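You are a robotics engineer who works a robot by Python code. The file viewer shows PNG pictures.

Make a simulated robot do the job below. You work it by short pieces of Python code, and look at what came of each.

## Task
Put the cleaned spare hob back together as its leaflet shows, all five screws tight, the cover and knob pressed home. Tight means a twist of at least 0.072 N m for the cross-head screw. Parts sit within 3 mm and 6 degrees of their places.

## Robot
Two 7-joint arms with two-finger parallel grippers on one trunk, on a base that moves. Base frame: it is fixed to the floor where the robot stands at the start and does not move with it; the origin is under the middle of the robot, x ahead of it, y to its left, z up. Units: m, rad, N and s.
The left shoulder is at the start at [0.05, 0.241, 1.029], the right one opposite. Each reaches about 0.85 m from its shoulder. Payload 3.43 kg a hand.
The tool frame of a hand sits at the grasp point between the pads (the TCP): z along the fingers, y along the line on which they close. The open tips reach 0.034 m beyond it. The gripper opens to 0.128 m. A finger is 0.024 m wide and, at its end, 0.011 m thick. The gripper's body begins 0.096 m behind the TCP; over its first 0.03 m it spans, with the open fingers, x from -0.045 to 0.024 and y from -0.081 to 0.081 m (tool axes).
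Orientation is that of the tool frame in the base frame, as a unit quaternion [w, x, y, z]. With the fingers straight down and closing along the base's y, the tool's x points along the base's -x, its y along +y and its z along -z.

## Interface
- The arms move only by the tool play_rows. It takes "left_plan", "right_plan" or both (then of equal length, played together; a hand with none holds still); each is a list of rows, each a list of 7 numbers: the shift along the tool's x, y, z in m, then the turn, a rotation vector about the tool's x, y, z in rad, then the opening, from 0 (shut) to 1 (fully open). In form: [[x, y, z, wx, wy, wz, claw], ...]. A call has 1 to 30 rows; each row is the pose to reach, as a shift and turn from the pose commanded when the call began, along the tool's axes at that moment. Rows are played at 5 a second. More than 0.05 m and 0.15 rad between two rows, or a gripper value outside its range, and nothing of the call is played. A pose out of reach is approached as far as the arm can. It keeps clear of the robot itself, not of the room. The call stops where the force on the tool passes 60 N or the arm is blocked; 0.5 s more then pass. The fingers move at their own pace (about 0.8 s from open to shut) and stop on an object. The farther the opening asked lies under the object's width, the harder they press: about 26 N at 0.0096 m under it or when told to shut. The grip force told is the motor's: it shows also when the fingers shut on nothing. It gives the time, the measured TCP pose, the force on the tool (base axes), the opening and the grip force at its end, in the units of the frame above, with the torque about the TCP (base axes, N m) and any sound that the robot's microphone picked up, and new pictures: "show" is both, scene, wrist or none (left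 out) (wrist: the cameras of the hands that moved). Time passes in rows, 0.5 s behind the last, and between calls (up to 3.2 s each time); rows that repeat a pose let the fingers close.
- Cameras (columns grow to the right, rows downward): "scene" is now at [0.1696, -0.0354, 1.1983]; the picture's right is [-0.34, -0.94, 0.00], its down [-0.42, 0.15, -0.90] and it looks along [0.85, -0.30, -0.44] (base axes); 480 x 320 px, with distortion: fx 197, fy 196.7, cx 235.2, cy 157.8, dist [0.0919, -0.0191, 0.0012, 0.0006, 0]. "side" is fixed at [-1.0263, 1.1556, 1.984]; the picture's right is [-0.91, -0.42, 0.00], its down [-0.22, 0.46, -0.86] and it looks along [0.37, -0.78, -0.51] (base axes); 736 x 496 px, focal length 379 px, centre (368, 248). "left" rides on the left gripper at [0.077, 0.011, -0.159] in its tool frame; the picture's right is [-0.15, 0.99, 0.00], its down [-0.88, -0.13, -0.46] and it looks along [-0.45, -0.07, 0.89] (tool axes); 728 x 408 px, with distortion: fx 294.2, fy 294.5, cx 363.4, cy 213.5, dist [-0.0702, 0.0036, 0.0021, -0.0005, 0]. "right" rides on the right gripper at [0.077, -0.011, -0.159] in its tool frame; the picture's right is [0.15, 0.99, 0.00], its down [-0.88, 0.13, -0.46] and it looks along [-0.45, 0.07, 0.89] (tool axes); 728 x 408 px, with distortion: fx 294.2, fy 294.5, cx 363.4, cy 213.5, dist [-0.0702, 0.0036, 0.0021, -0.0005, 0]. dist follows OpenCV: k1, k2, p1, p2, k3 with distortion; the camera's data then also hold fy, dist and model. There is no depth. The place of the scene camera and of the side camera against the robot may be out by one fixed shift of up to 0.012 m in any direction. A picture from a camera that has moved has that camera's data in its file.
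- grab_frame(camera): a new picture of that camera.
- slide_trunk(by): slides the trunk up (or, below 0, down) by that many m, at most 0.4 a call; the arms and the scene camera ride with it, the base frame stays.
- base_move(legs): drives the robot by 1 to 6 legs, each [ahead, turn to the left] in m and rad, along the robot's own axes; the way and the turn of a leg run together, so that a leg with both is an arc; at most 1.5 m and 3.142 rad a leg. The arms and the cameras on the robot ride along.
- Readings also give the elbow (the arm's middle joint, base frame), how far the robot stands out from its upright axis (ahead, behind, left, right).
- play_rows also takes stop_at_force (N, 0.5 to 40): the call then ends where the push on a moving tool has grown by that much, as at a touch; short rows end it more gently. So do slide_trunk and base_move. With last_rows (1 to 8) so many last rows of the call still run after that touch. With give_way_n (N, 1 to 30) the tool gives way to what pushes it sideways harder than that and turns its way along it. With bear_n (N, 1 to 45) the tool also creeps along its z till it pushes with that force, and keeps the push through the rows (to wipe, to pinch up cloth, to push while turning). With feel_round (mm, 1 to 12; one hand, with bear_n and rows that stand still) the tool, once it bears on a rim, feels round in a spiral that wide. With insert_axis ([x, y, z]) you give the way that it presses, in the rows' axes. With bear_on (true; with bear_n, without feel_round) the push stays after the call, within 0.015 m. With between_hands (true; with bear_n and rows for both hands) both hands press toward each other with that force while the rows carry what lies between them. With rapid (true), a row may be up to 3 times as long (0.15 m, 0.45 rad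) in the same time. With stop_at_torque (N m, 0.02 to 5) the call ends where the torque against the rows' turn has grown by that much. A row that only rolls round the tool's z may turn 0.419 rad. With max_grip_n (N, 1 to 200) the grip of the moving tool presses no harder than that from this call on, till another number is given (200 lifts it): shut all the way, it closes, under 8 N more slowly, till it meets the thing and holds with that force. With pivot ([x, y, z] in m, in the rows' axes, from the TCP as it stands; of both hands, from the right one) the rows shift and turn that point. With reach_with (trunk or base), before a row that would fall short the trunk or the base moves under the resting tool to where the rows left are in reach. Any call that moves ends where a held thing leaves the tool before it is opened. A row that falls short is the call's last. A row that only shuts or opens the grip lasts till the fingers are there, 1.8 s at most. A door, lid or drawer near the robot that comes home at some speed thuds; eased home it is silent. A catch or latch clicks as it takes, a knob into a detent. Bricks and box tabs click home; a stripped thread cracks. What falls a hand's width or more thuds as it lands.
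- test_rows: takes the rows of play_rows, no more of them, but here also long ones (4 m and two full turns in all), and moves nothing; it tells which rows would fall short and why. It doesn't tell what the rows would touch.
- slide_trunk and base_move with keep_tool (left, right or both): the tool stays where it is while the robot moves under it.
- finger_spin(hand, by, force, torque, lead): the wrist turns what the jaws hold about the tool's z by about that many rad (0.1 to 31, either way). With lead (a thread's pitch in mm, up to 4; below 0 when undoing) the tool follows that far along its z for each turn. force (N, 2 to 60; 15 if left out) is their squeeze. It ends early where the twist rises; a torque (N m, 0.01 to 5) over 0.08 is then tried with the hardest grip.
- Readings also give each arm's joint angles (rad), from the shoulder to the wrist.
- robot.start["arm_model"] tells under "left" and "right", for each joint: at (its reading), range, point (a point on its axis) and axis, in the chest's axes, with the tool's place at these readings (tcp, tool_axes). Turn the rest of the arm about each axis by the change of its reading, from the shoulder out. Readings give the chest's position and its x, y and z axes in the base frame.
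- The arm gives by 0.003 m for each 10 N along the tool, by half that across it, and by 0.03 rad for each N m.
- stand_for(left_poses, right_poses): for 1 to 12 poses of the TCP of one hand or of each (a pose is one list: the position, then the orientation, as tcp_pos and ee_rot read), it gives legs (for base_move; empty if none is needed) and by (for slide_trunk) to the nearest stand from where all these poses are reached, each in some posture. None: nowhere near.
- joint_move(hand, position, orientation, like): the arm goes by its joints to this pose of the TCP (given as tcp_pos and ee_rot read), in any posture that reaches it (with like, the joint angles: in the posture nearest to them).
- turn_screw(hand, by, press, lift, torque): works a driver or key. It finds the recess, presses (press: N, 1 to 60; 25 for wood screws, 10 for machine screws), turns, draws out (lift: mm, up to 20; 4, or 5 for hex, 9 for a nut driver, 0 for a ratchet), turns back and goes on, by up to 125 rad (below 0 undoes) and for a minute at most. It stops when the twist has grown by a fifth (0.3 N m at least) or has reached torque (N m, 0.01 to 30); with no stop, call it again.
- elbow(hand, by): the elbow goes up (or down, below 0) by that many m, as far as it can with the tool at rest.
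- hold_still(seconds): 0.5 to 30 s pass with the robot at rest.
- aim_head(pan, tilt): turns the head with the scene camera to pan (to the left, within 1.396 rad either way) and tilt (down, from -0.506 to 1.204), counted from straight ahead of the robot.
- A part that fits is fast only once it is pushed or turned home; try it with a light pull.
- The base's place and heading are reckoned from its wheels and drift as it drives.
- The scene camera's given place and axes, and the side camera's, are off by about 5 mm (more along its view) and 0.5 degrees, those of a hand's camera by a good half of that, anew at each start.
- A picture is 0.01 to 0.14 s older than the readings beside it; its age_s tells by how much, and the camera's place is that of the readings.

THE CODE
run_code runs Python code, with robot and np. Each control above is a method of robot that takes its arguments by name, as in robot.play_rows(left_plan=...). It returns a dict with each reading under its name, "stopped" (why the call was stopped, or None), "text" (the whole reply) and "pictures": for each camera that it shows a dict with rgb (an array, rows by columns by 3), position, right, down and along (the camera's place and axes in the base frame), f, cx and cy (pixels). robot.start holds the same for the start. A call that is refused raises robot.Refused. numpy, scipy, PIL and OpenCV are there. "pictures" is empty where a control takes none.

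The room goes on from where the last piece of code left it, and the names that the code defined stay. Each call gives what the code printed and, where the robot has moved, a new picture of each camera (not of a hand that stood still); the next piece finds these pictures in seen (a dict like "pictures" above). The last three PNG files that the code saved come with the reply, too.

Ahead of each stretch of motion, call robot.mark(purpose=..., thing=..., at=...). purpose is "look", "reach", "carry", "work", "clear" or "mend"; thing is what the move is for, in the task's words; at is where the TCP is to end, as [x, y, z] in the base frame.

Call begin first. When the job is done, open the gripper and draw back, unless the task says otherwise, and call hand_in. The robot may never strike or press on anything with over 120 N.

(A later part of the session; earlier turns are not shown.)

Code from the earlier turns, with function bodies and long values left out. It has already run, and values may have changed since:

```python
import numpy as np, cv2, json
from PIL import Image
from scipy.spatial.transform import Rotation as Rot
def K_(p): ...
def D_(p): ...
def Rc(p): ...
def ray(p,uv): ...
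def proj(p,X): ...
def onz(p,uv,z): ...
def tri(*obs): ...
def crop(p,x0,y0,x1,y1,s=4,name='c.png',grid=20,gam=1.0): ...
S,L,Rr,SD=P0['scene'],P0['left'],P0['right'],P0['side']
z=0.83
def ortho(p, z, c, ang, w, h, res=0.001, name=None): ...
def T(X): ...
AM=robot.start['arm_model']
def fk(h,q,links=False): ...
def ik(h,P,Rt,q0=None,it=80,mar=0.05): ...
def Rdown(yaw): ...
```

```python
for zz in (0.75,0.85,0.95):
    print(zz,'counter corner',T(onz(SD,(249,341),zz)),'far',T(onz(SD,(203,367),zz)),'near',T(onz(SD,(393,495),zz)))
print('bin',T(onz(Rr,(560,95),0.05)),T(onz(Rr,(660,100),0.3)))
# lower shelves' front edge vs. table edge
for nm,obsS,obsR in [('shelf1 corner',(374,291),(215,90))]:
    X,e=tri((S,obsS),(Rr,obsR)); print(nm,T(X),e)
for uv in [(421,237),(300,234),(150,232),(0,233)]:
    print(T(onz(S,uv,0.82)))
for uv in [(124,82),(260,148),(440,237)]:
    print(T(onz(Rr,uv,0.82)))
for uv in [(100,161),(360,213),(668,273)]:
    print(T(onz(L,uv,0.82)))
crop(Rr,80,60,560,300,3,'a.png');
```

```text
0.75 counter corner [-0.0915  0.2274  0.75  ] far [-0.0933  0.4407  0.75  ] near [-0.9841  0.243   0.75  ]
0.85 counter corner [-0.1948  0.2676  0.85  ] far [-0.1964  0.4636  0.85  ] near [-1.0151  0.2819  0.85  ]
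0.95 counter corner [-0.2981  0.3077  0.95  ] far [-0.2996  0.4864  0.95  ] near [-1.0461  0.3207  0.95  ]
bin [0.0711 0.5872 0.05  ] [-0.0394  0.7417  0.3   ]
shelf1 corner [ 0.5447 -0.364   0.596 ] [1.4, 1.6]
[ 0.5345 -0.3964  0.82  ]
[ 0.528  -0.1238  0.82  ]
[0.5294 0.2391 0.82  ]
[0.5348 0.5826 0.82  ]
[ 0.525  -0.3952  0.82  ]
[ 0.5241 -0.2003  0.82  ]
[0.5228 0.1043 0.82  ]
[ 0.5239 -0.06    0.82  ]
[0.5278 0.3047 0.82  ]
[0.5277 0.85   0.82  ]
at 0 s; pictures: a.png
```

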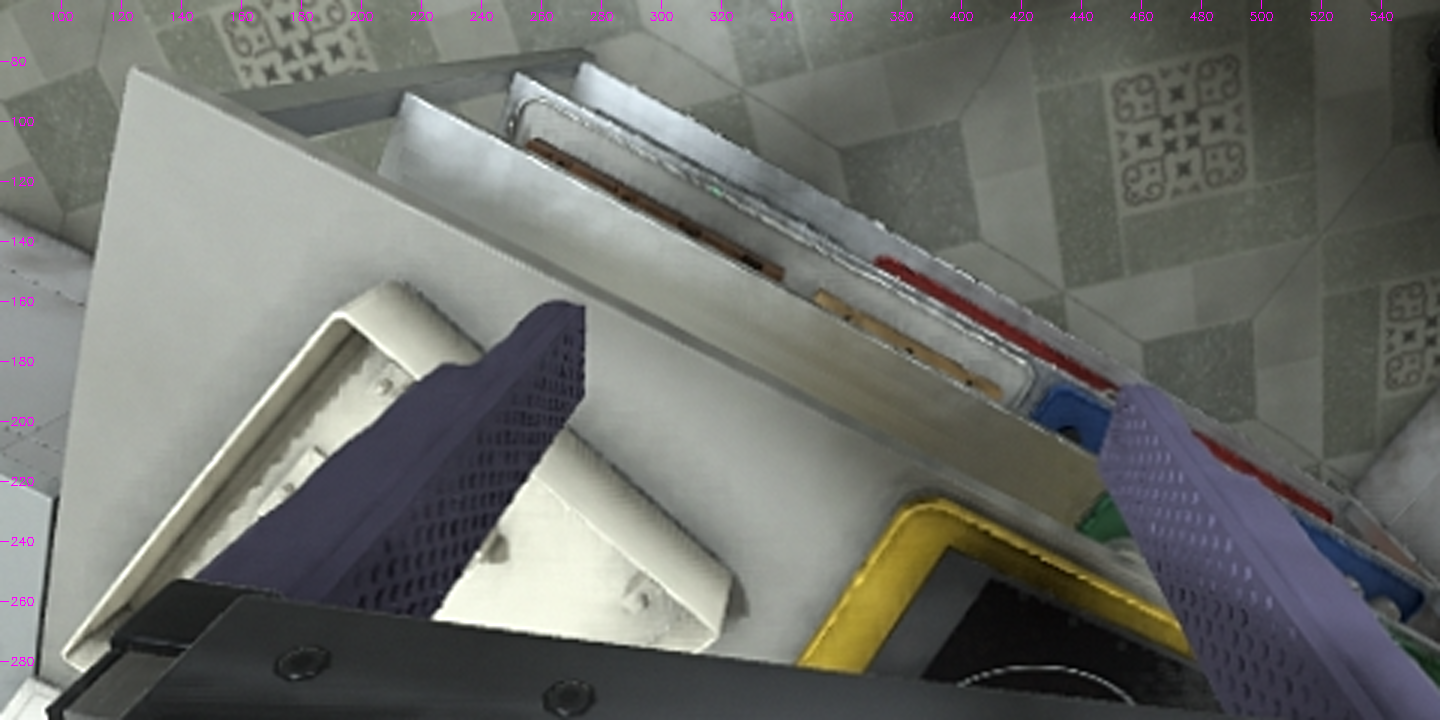

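```python
LAST={}
def upd(r):
    for k,v in r.items():
        if k not in('pictures','text'): LAST[k]=v
    return r
upd(robot.start)
def B(X):
    a=-0.358; X=np.array(X,float); return np.array([X[0]*np.cos(a)-X[1]*np.sin(a),X[0]*np.sin(a)+X[1]*np.cos(a),X[2]])
robot.mark(purpose='reach',thing='the hob base and its leaflet',at=list(B([0.669,-0.206,1.03])))
r=upd(robot.base_move(legs=[[0.217,-0.55],[0,-0.513]]))
print(r['text'])
```

```text
t: 3.6
left_tcp_pos: [0.5553, -0.4235, 1.0295]
left_ee_rot: [0.0, 0.501, 0.865, -0.001]
left_ft_force: [-0.7, 0.2, -0.8]
left_moment: [0.0, -0.03, 0.03]
left_gripper_width: 0.128
left_grasp_force: 0.0
left_joint angles: [1.916, 0.368, -1.326, 1.258, -1.354, 2.011, -2.162]
left_elbow: [0.6545, -0.1733, 1.1301]
right_tcp_pos: [0.1883, -0.498, 1.0627]
right_ee_rot: [0.001, 0.503, 0.864, 0.0]
right_ft_force: [0.3, -0.9, -0.3]
right_moment: [-0.01, -0.02, -0.03]
right_gripper_width: 0.1278
right_grasp_force: 0.1
right_joint angles: [2.199, 0.834, -1.484, 1.751, -1.012, 2.011, -2.077]
right_elbow: [-0.0769, -0.4831, 1.1631]
trunk travel left (down, up): [-0.2, 0.201]
robot x, y, heading: [0.207, -0.0602, -1.05]
stands out: [0.541, 0.28, 0.404, 0.522]
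chest position: [0.2035, -0.057, 1.0293]
chest axes: [[0.497, -0.8677, 0.0], [0.8677, 0.497, 0.0003], [-0.0002, -0.0002, 1.0]]
head pan, tilt: [-0.342, 0.457]
at 4 s; pictures: scene, right, left, side
```

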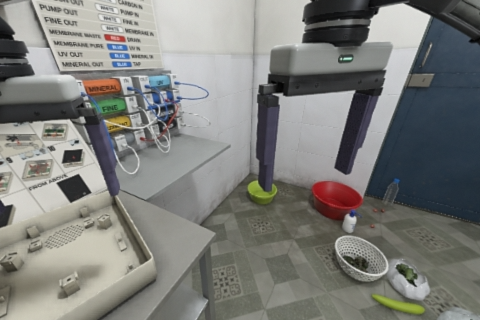

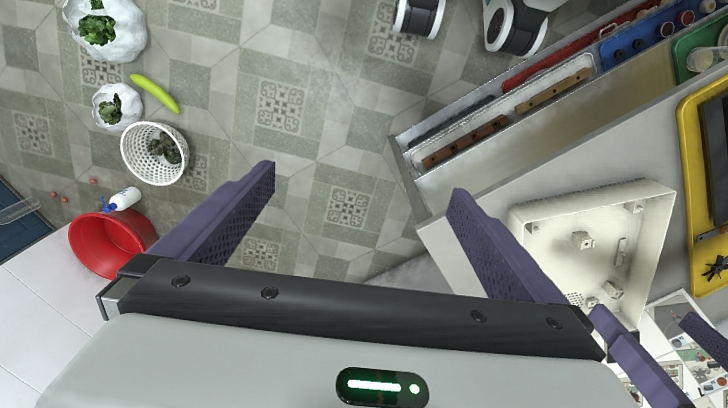

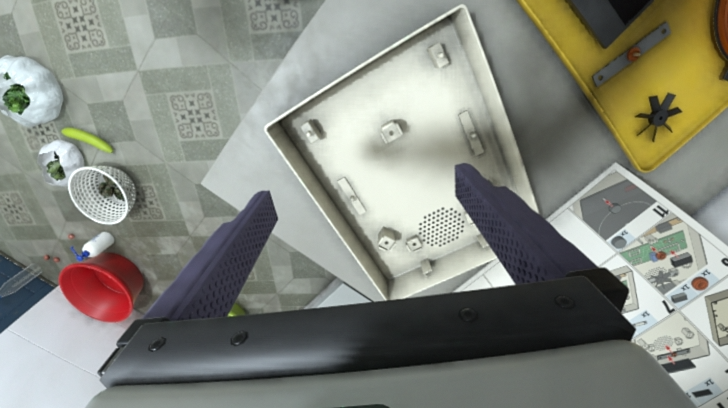

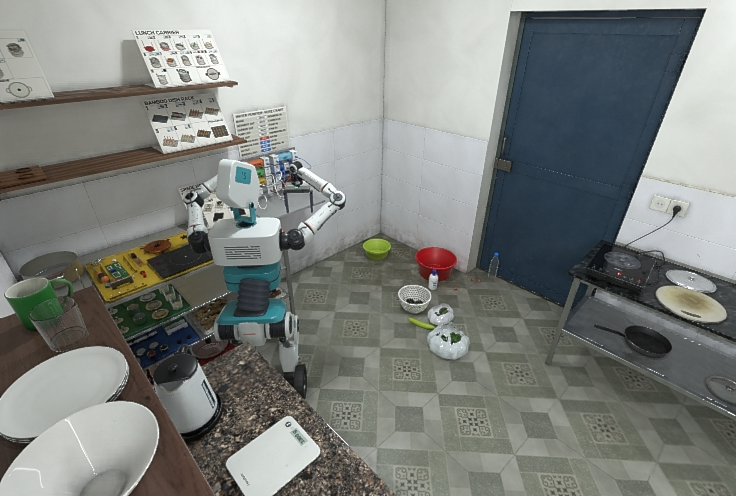

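```python
PIC={'L0':L,'R0':Rr,'S0':S,'L1':seen['left'],'R1':seen['right'],'S1':seen['scene']}
crop(PIC['L1'],250,0,560,310,4,'a.png');
crop(PIC['L1'],520,0,728,408,4,'b.png');
robot.mark(purpose='look',thing='the tray of parts and the hob base',at=LAST['left_tcp_pos'])
r=upd(robot.aim_head(pan=0.95,tilt=0.72))
PIC['S2']=r['pictures']['scene']
crop(PIC['S2'],0,0,480,320,4,'c.png');
print(T(PIC['S2']['position']))
```

```text
[ 0.3574 -0.0026  1.1714]
at 6 s; pictures: scene, side, a.png, b.png, c.png
```

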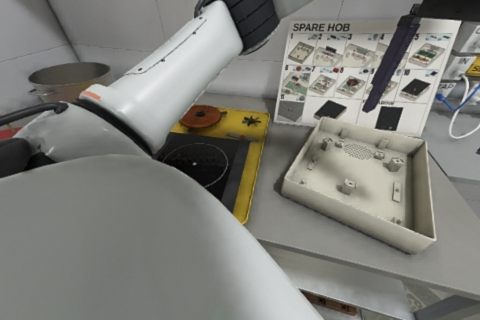

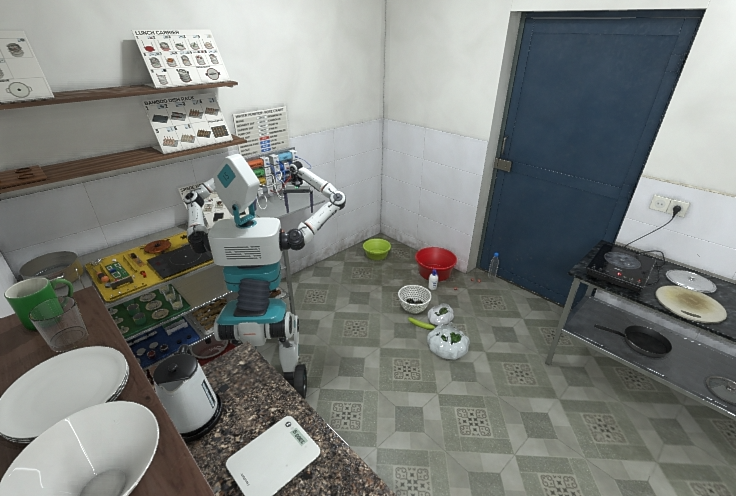

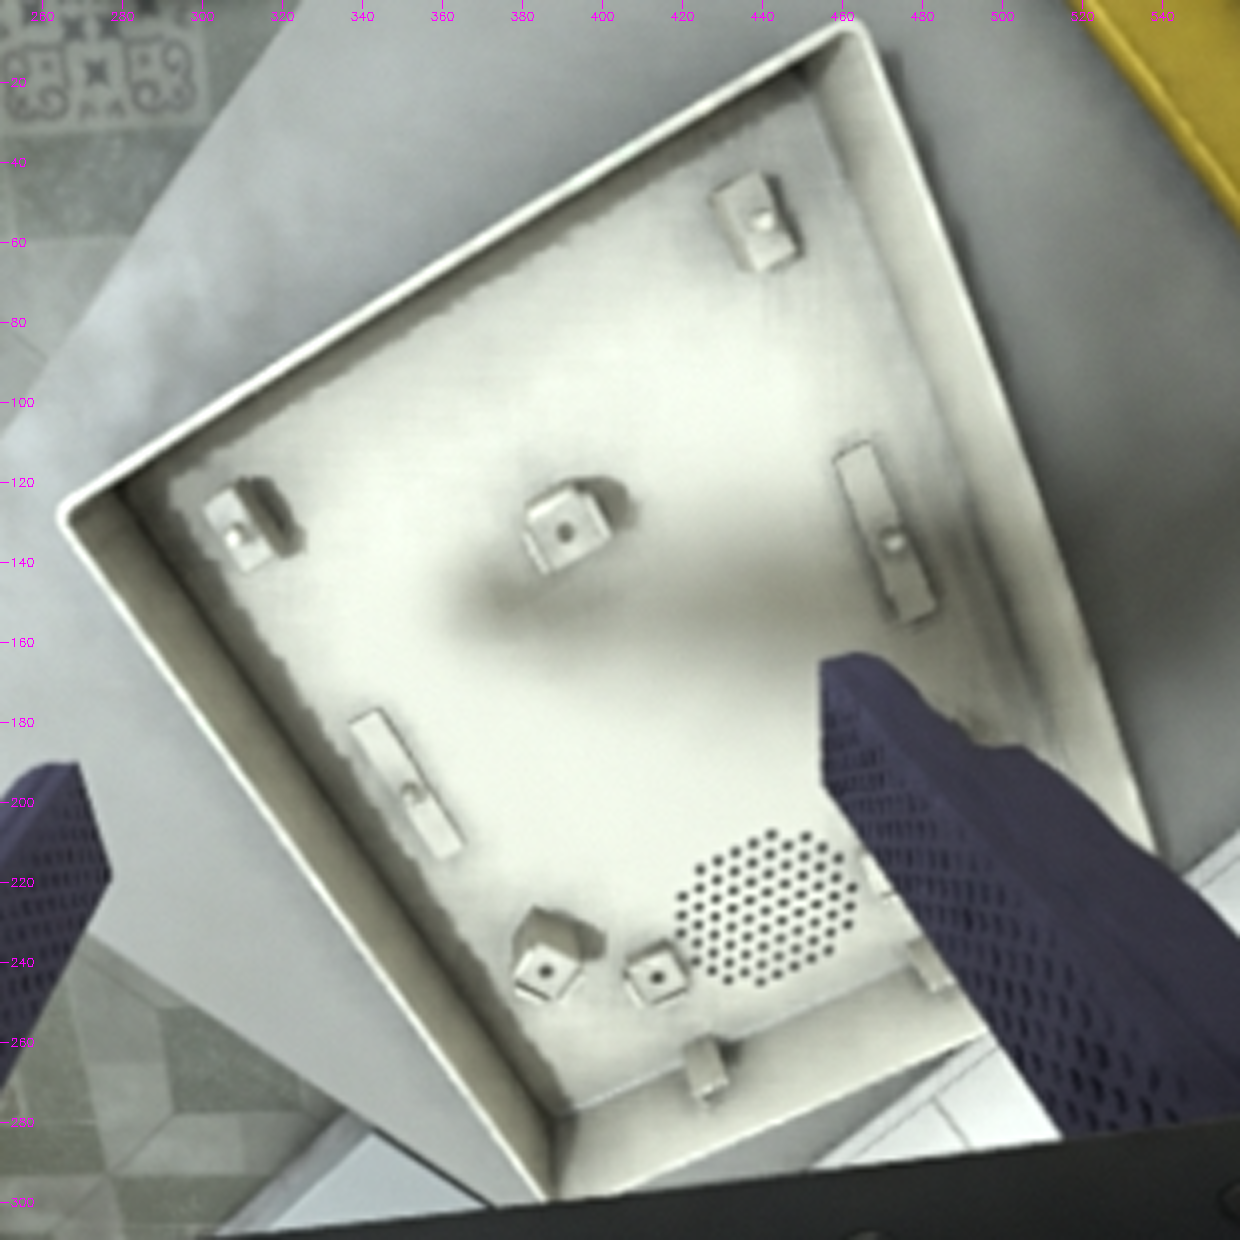

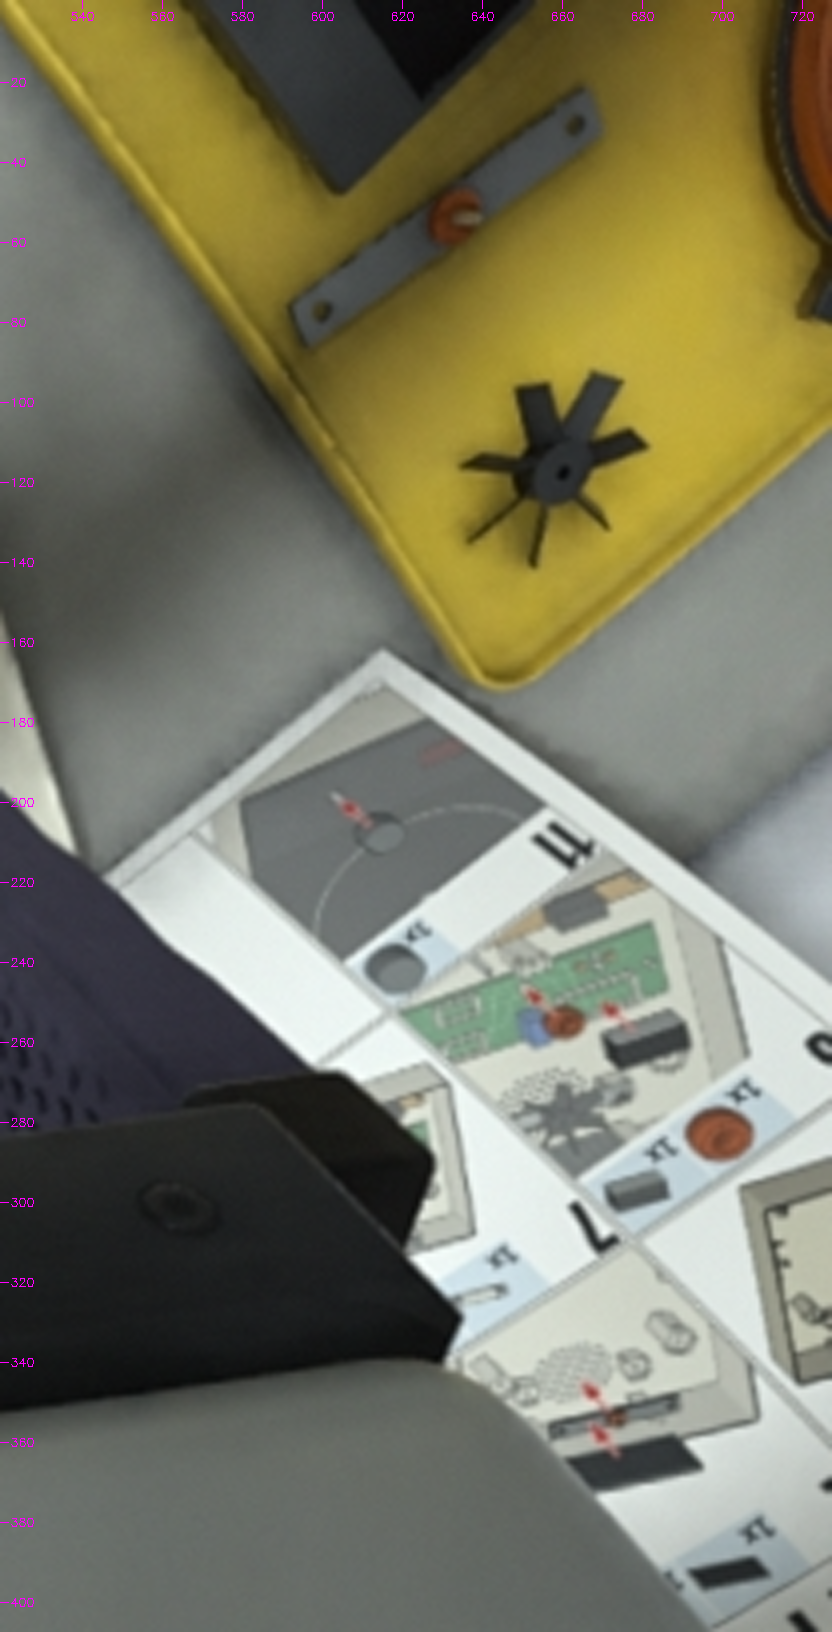

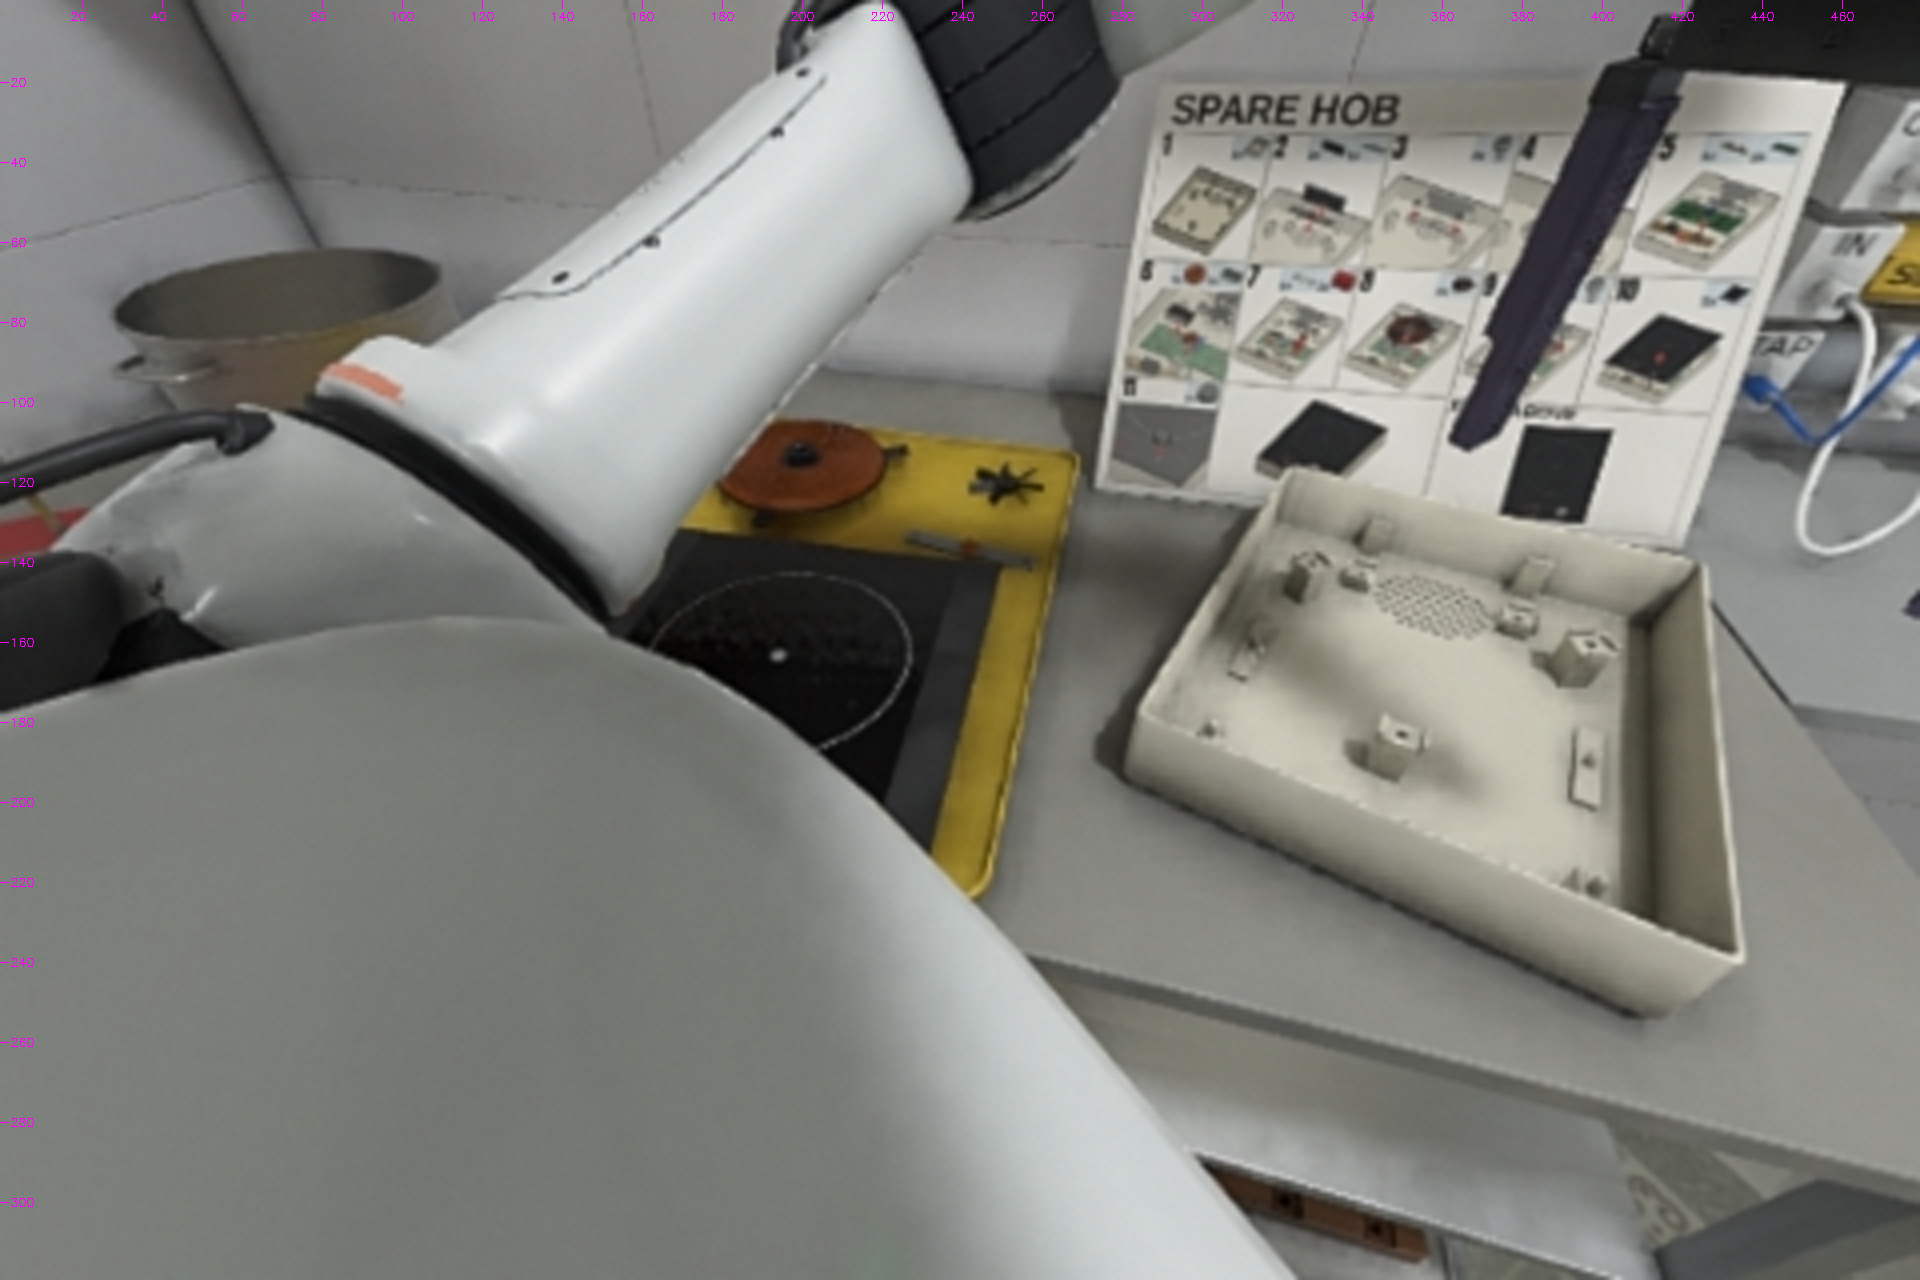

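```python
def q2R(q): return Rot.from_quat([q[1],q[2],q[3],q[0]]).as_matrix()
def R2q(R):
    x,y,z,w=Rot.from_matrix(R).as_quat(); return [float(w),float(x),float(y),float(z)]
def pose(h): return np.array(LAST[h+'_tcp_pos'],float),q2R(LAST[h+'_ee_rot'])
RTB=Rot.from_euler('z',-0.358).as_matrix()   # table -> base
# camera mounts (nominal), from the start data
MOUNT={}
for h,p in (('left',L),('right',Rr)):
    P=np.array(robot.start[h+'_tcp_pos']);R=q2R(robot.start[h+'_ee_rot'])
    MOUNT[h]=(R.T@(p['position']-P),R.T@Rc(p)); print(h,MOUNT[h])
def camat(h,P,R):
    t,M=MOUNT[h]; C=R@M; p={k:L[k] for k in('f','fy','cx','cy','dist')}
    p.update(position=P+R@t,right=C[:,0],down=C[:,1],along=C[:,2]); return p
def chest():
    return np.array(LAST['chest position']),np.array(LAST['chest axes']).T
print(chest())
def ikw(h,P,R,q0=None,dz=0):
    c,A=chest(); c=c+[0,0,dz]
    return ik(h,A.T@(P-c),A.T@R,LAST[h+'_joint angles'] if q0 is None else q0)
c,A=chest(); p,R=fk('left',LAST['left_joint angles']); print(c+A@p,LAST['left_tcp_pos'], c+A.T@p)
S2=PIC['S2'];L1=PIC['L1']
for nm,o in dict(TL=[(S,(243,90.5)),(SD,(177.3,186.5)),(S2,(290,20.5))],BL=[(S,(243,157)),(S2,(273,121)),(L1,(615.5,162))],TR=[(S,(338.5,90.5)),(S2,(461,19.5))]).items():
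    X,e=tri(*o); print(nm,T(X),e)
```

```text
left (array([ 0.0769,  0.0128, -0.1588]), array([[-0.1455, -0.881 , -0.4503],
       [ 0.9894, -0.1291, -0.0672],
       [ 0.0011, -0.4552,  0.8904]]))
right (array([ 0.076 , -0.013 , -0.1589]), array([[ 0.146 , -0.8805, -0.4511],
       [ 0.9893,  0.1283,  0.0696],
       [-0.0034, -0.4564,  0.8898]]))
(array([ 0.2036, -0.0569,  1.0294]), array([[ 0.4967,  0.8679,  0.    ],
       [-0.8679,  0.4967,  0.    ],
       [ 0.    ,  0.    ,  1.    ]]))
[ 0.5544 -0.4249  1.0301] [0.5553, -0.4235, 1.0295] [0.3432 0.4319 1.0301]
TL [1.0903 0.0119 1.0837] [1.7, 2.2, 5.7]
BL [0.9542 0.0105 0.8182] [1.3, 3.7, 6.1]
TR [ 1.6781 -0.6758  0.9992] [0.7, 1.4]
at 6 s; pictures: none, as the robot has not moved
```

```python
def leafpt(a,b):  # a: 0 left..1 right ; b: 0 bottom..1 top (table frame)
    return np.array([0.955+0.145*b,0.01-0.43*a,0.818+0.264*b])
def Rtool(yaw,pitch=0,roll=0):
    # table-frame yaw of the direction away from the camera side; pitch lifts the fingers that way
    return RTB@Rot.from_euler('z',yaw).as_matrix()@Rot.from_euler('y',-pitch).as_matrix()@np.diag([-1.,1,-1])@Rot.from_euler('z',roll).as_matrix()
def sim(P,R,name):
    p=camat('left',P,R); im=(L1['rgb']*0.6).astype(np.uint8).copy()
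    for i in range(6):
        pts=proj(p,[B(leafpt(0.03+0.94*i/5,b)) for b in np.linspace(0.03,0.87,10)]); cv2.polylines(im,[pts.astype(np.int32)],False,(255,255,0),1)
    for b in np.linspace(0.03,0.87,4):
        pts=proj(p,[B(leafpt(a,b)) for a in np.linspace(0.03,0.97,10)]); cv2.polylines(im,[pts.astype(np.int32)],False,(255,255,0),1)
    return im
ims=[]
for (pt,yaw,pit) in [((0.99,-0.2,1.02),-0.15,0.85),((1.0,-0.2,1.035),-0.1,0.8),((0.97,-0.2,1.0),-0.1,0.75)]:
    P=B(pt);R=Rtool(yaw,pit); q,e=ikw('left',P,R); print(q,e,'wrist',T(P-0.236*R[:,2]),'tip',T(P+0.034*R[:,2]))
    ims.append(sim(P,R,''))
Image.fromarray(np.vstack(ims)).save('a.png')
```

```text
[ 1.8436  0.4785 -1.5853  0.9838 -2.1643  1.3608 -2.0854] 3.318465589277353e-05 wrist [ 0.8147 -0.1735  1.1758] tip [ 1.0153 -0.2038  0.9976]
[ 1.8706  0.3742 -1.5795  0.7589 -2.108   1.3787 -2.1765] 9.525806369974105e-05 wrist [ 0.8315 -0.1831  1.1994] tip [ 1.0243 -0.2024  1.0113]
[ 1.8384  0.4497 -1.589   0.9655 -2.0947  1.4395 -2.0497] 2.2237725513819965e-05 wrist [ 0.8099 -0.1839  1.1727] tip [ 0.9931 -0.2023  0.9751]
at 6 s; pictures: a.png
```

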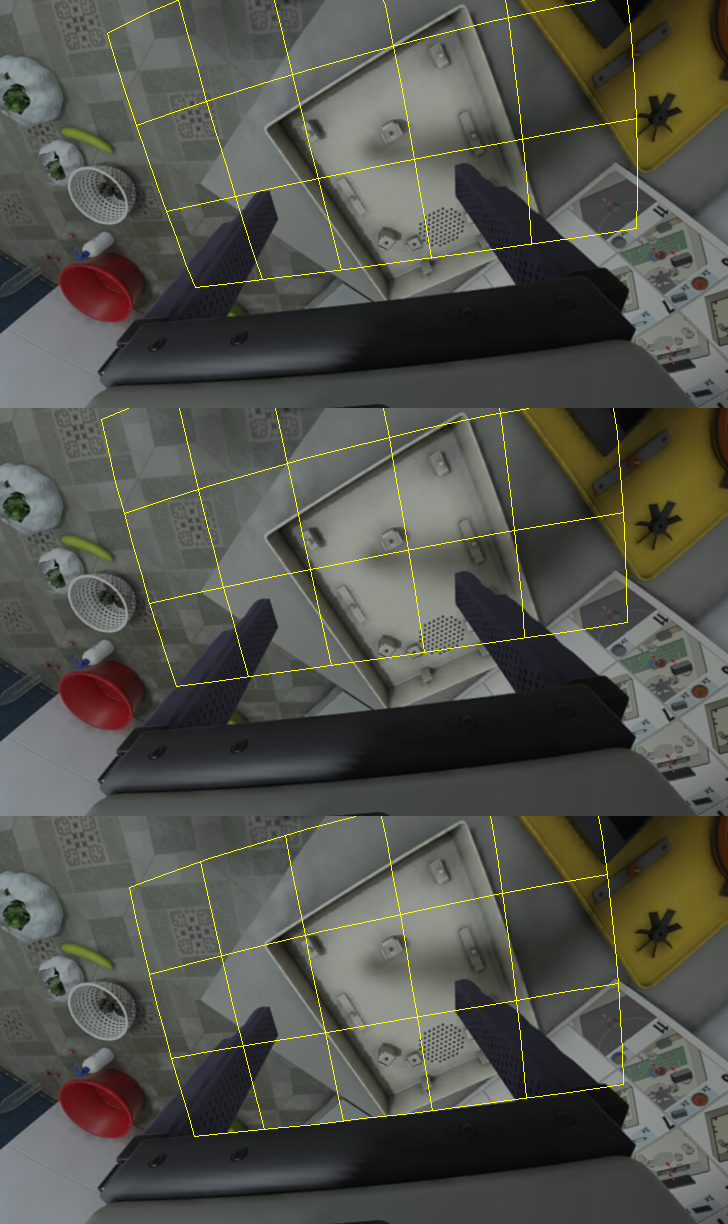

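```python
from scipy.spatial.transform import Slerp
from scipy.ndimage import gaussian_filter1d
GRIP={'left':1.0,'right':1.0}
def mkpath(P0,R0,g0,wps,v=0.035,w=0.12,rnd=0.8,n=None,ease=True):
    # wps: list of (P,R,g); returns list of (P,R,g) rows on a rounded path
    Ps=[P0];Rs=[R0];gs=[g0]
    for wp in wps:
        Ps.append(np.array(wp[0],float));Rs.append(Rs[-1] if wp[1] is None else wp[1]);gs.append(gs[-1] if len(wp)<3 or wp[2] is None else wp[2])
    s=[0]
    for i in range(1,len(Ps)):
        s.append(s[-1]+max(np.linalg.norm(Ps[i]-Ps[i-1])/v,Rot.from_matrix(Rs[i-1].T@Rs[i]).magnitude()/w,abs(gs[i]-gs[i-1])/0.3,1e-3))
    s=np.array(s);N=600; ss=np.linspace(0,s[-1],N)
    Pd=np.array([np.interp(ss,s,np.array(Ps)[:,k]) for k in range(3)]).T
    if len(Ps)>2 and rnd>0:
        sg=min(rnd/s[-1]*N,N/8); pad=min(int(4*sg)+1,N-1)
        E=np.r_[2*Pd[0]-Pd[pad:0:-1],Pd,2*Pd[-1]-Pd[-2:-pad-2:-1]]
        Pd=gaussian_filter1d(E,sg,axis=0)[pad:pad+N]
    sl=Slerp(s,Rot.from_matrix(Rs))
    ramp=min(2.0,s[-1]) if ease else 0
    tot=s[-1]+ramp
    if n is None: n=max(1,int(np.ceil(tot)))
    tt=np.linspace(0,1,1000); a=max(ramp/tot,1e-6)
    vel=np.minimum(1,np.minimum(tt/a,(1-tt)/a))+1e-9; cum=np.cumsum(vel); cum=(cum-cum[0])/(cum[-1]-cum[0])
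    out=[]
    for k in range(1,n+1):
        x=min(float(np.interp(k/n,tt,cum))*s[-1],s[-1])
        out.append((np.array([np.interp(x,ss,Pd[:,j]) for j in range(3)]),sl(x).as_matrix(),float(np.interp(x,s,gs))))
    return out
def torows(P0,R0,path):
    return [[float(x) for x in np.r_[R0.T@(P-P0),Rot.from_matrix(R0.T@R).as_rotvec(),min(1,max(0,g))]] for P,R,g in path]
CMD={'left':None,'right':None}
def cmdpose(h):
    return CMD[h] if CMD[h] is not None else pose(h)
def brief(r,h):
    P,R=pose(h); Rt=RTB.T@R
    print(h,'T',T(P),'z',Rt[:,2].round(3),'xang %.3f'%np.arctan2(-Rt[1,0],-Rt[0,0]),'F',RTB.T@np.array(r[h+'_ft_force']),'M',r[h+'_moment'],'w',r[h+'_gripper_width'],'gf',r[h+'_grasp_force'],'q',r[h+'_joint angles'])
    lines=[l for l in r['text'].split('\n') if not any(l.startswith(k) for k in ('t:','left_','right_','trunk travel','robot x','stands out','chest ','head pan'))]
    if r['stopped'] or lines: print('  stopped:',r['stopped'],'|',' / '.join(lines))
def plan(h,wps,**k):
    P0,R0=cmdpose(h); path=mkpath(P0,R0,GRIP[h],wps,**k); return path,torows(P0,R0,path)
def check(h,wps,**k):
    path,rows=plan(h,wps,**k); q=LAST[h+'_joint angles']; worst=0
    for P,R,g in path:
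        q,e=ikw(h,P,R,q); worst=max(worst,e)
    print('rows',len(rows),'my ik worst %.4f'%worst,'q end',q.round(2))
    t=robot.test_rows(**{h+'_plan':rows[-30:] if len(rows)<=30 else rows[1::2][:29]+[rows[-1]]}); print('  test:',t['text'][:600])
def go(h,wps,v=0.035,w=0.12,rnd=0.8,hold=0,n=None,ease=True,save=None,**k):
    path,rows=plan(h,wps,v=v,w=w,rnd=rnd,n=n,ease=ease); path=path+[path[-1]]*hold
    while path:
        m=len(path) if len(path)<=30 else (len(path)+1)//2 if len(path)<=60 else 30
        seg,path=path[:m],path[m:]
        P0,R0=cmdpose(h)
        r=upd(robot.play_rows(**{h+'_plan':torows(P0,R0,seg)},**k))
        GRIP[h]=seg[-1][2]
        Pm,Rm=pose(h)
        if r['stopped'] or any(x in k for x in('bear_n','give_way_n','reach_with')) or np.linalg.norm(Pm-seg[-1][0])>0.006:
            CMD[h]=None
            if r['stopped']: break
        else: CMD[h]=(seg[-1][0],seg[-1][1])
    brief(r,h)
    if CMD[h] is not None: print('  err mm',(RTB.T@(Pm-CMD[h][0])*1000).round(1),'rot',(RTB.T@Rot.from_matrix(Rm@CMD[h][1].T).as_rotvec()).round(4))
    if save: snap(h,save)
    return r
def snap(h,name):
    r=robot.grab_frame(camera=h); p=r['pictures'][h]
    if h in('left','right'): p['tcp']=pose(h); p['hand']=h
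    PIC[name]=p; return p
PIC['L1']['tcp']=pose('left');PIC['R1']['tcp']=pose('right')
P=B((0.995,-0.2,1.05));R=Rtool(-0.03,0.86)
check('left',[(P,R)])
robot.mark(purpose='look',thing='the leaflet',at=list(P))
r=go('left',[(P,R)],save='L2')
im=PIC['L2']['rgb'][::-1,::-1]
crop(im,60,120,380,408,5,'a.png',grid=0);crop(im,330,120,650,408,5,'b.png',grid=0);
```

```text
rows 12 my ik worst 0.0001 q end [ 1.93  0.35 -1.71  0.78 -2.08  1.38 -2.06]
  test: every row is in reach
left T [ 0.9944 -0.2021  1.0494] z [ 0.757 -0.023 -0.653] xang -0.032 F [0.4925 1.252  0.5   ] M [0.01, -0.02, -0.04] w 0.128 gf 0.2 q [1.97, 0.339, -1.822, 0.78, -1.986, 1.346, -2.042]
  stopped: None | left joints allow a turn about the tool's z of: [0.873, -5.236]
  err mm [-0.6 -2.1 -0.6] rot [ 0.0013  0.0004 -0.001 ]
at 8 s; pictures: scene, left, side, a.png, b.png
```

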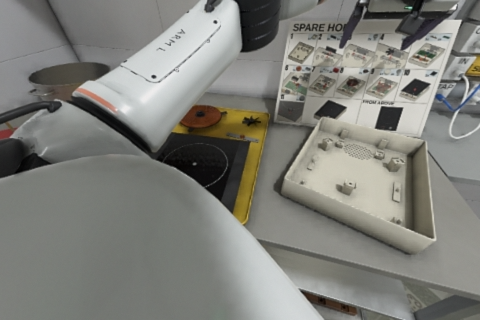

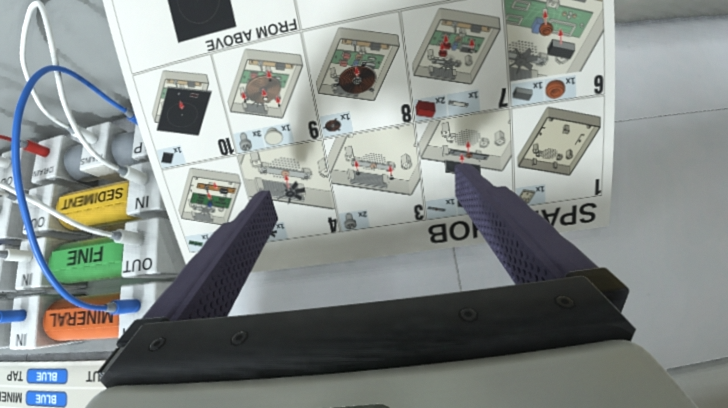

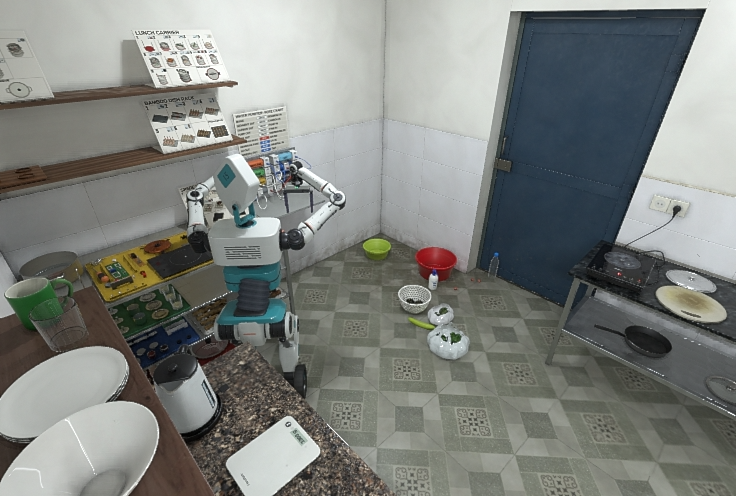

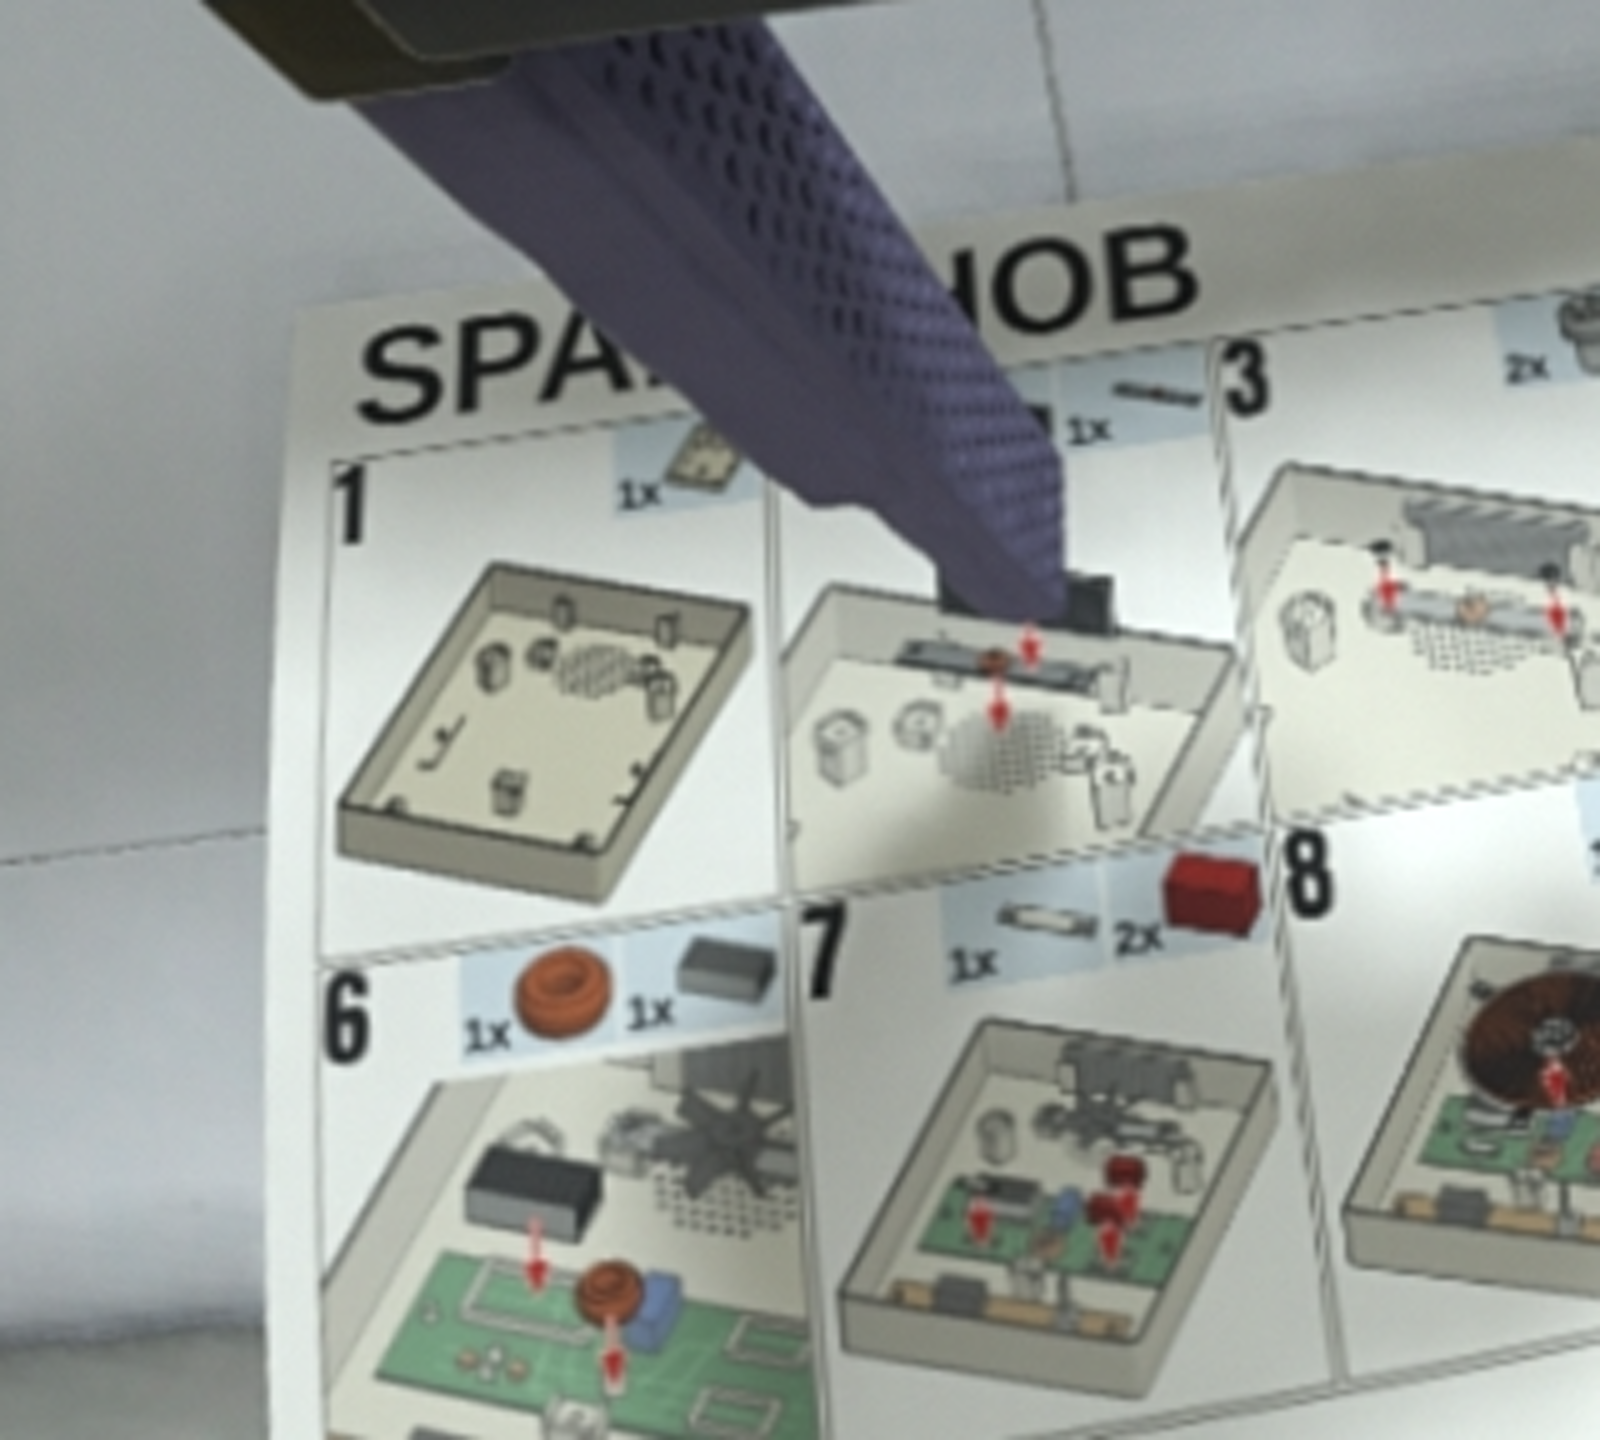

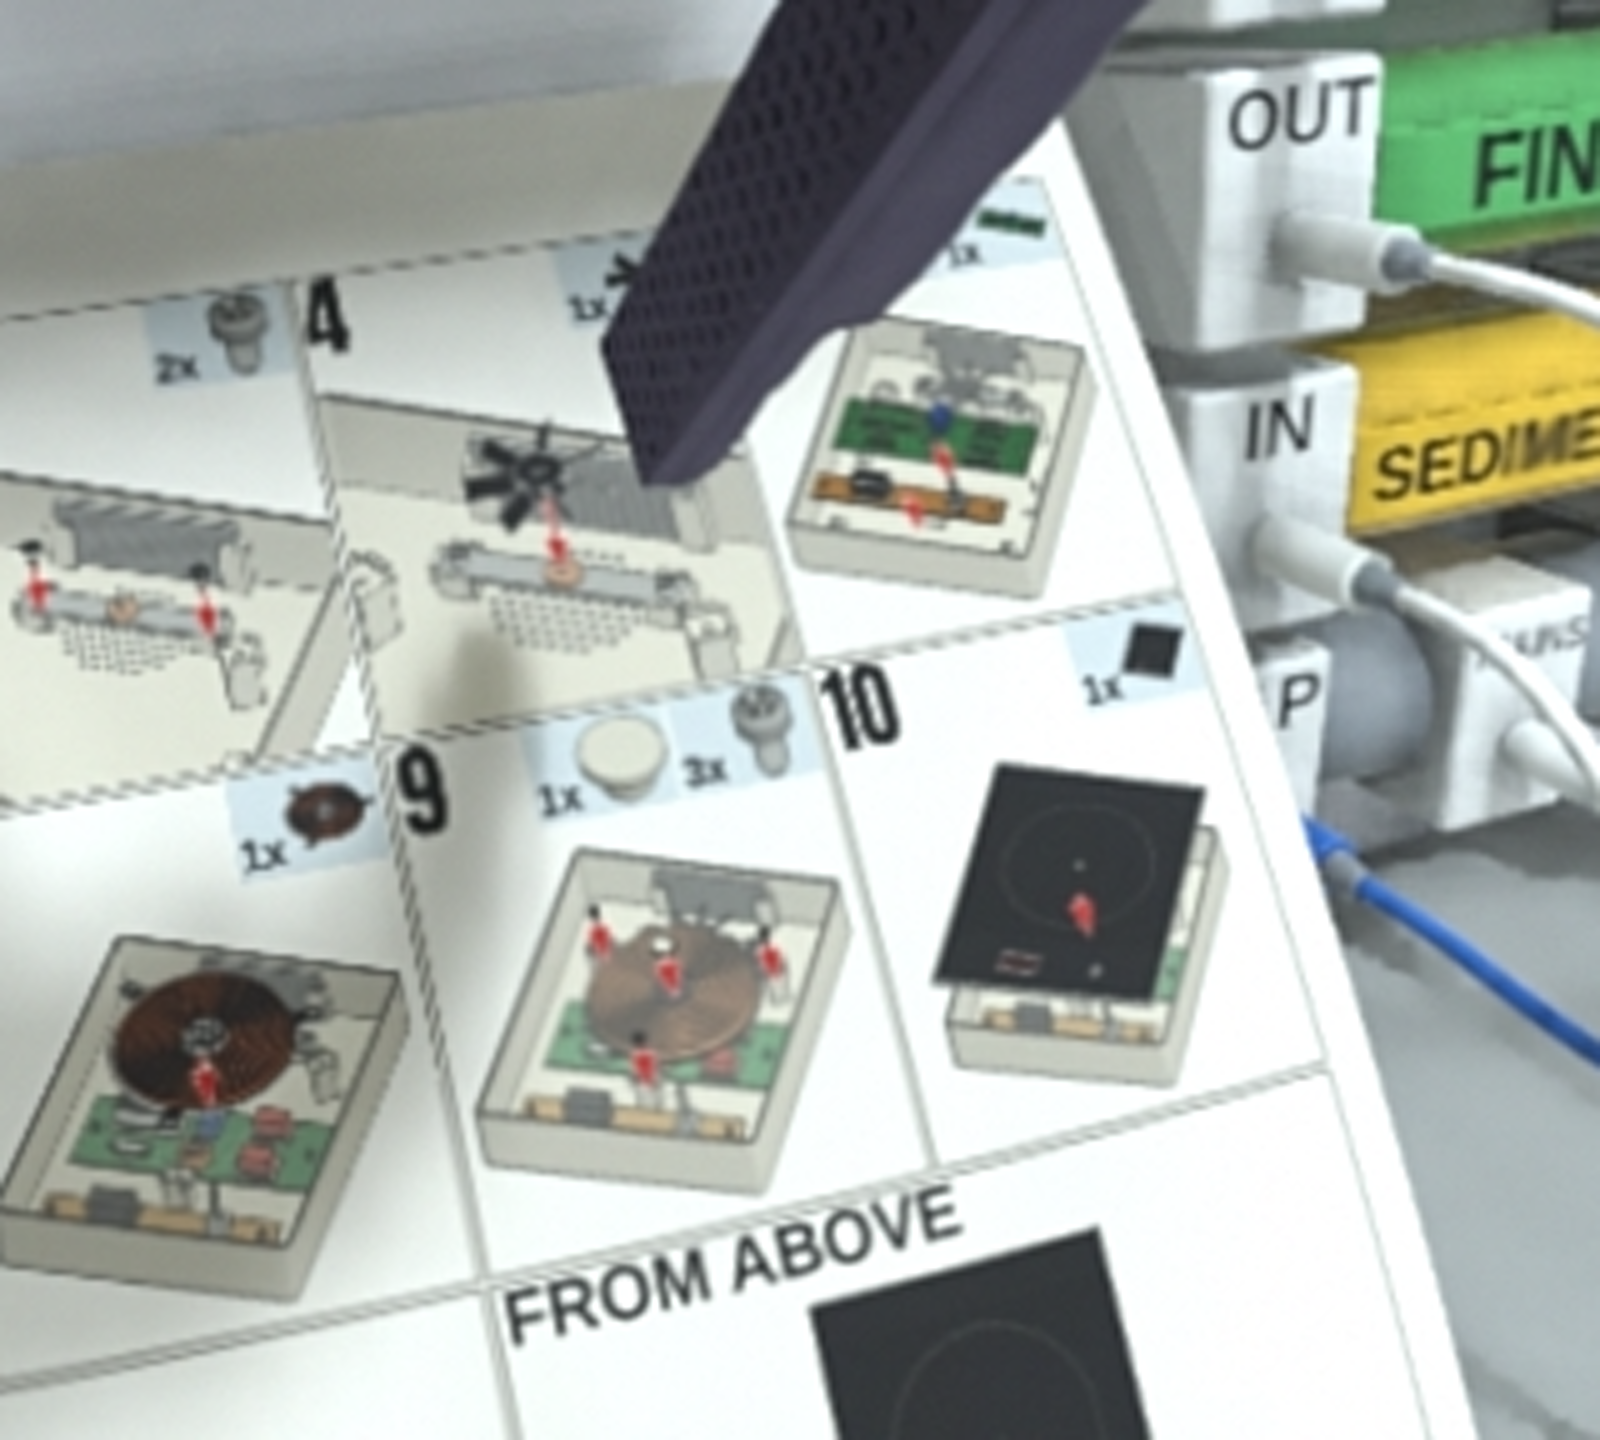

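```python
def snapavg(h,name,n=6):
    ims=[]
    for i in range(n):
        p=snap(h,name); ims.append(p['rgb'].astype(float))
    p=dict(p); p['rgb']=np.clip(np.mean(ims,0),0,255).round().astype(np.uint8); PIC[name]=p
    return p,np.std(ims,0).mean()
p,sd=snapavg('left','L2'); print(sd, LAST['t'])
def sharp(im,s=1.2,a=1.2):
    f=im.astype(float); return np.clip(f+a*(f-cv2.GaussianBlur(f,(0,0),s)),0,255).astype(np.uint8)
im=sharp(p['rgb'][::-1,::-1].copy())
crop(im,120,290,320,408,9,'a.png',grid=0);crop(im,310,270,500,385,9,'b.png',grid=0);crop(im,300,170,560,275,7,'c.png',grid=0);
```

```text
4.65770662303572 8.4
at 8 s; pictures: a.png, b.png, c.png
```

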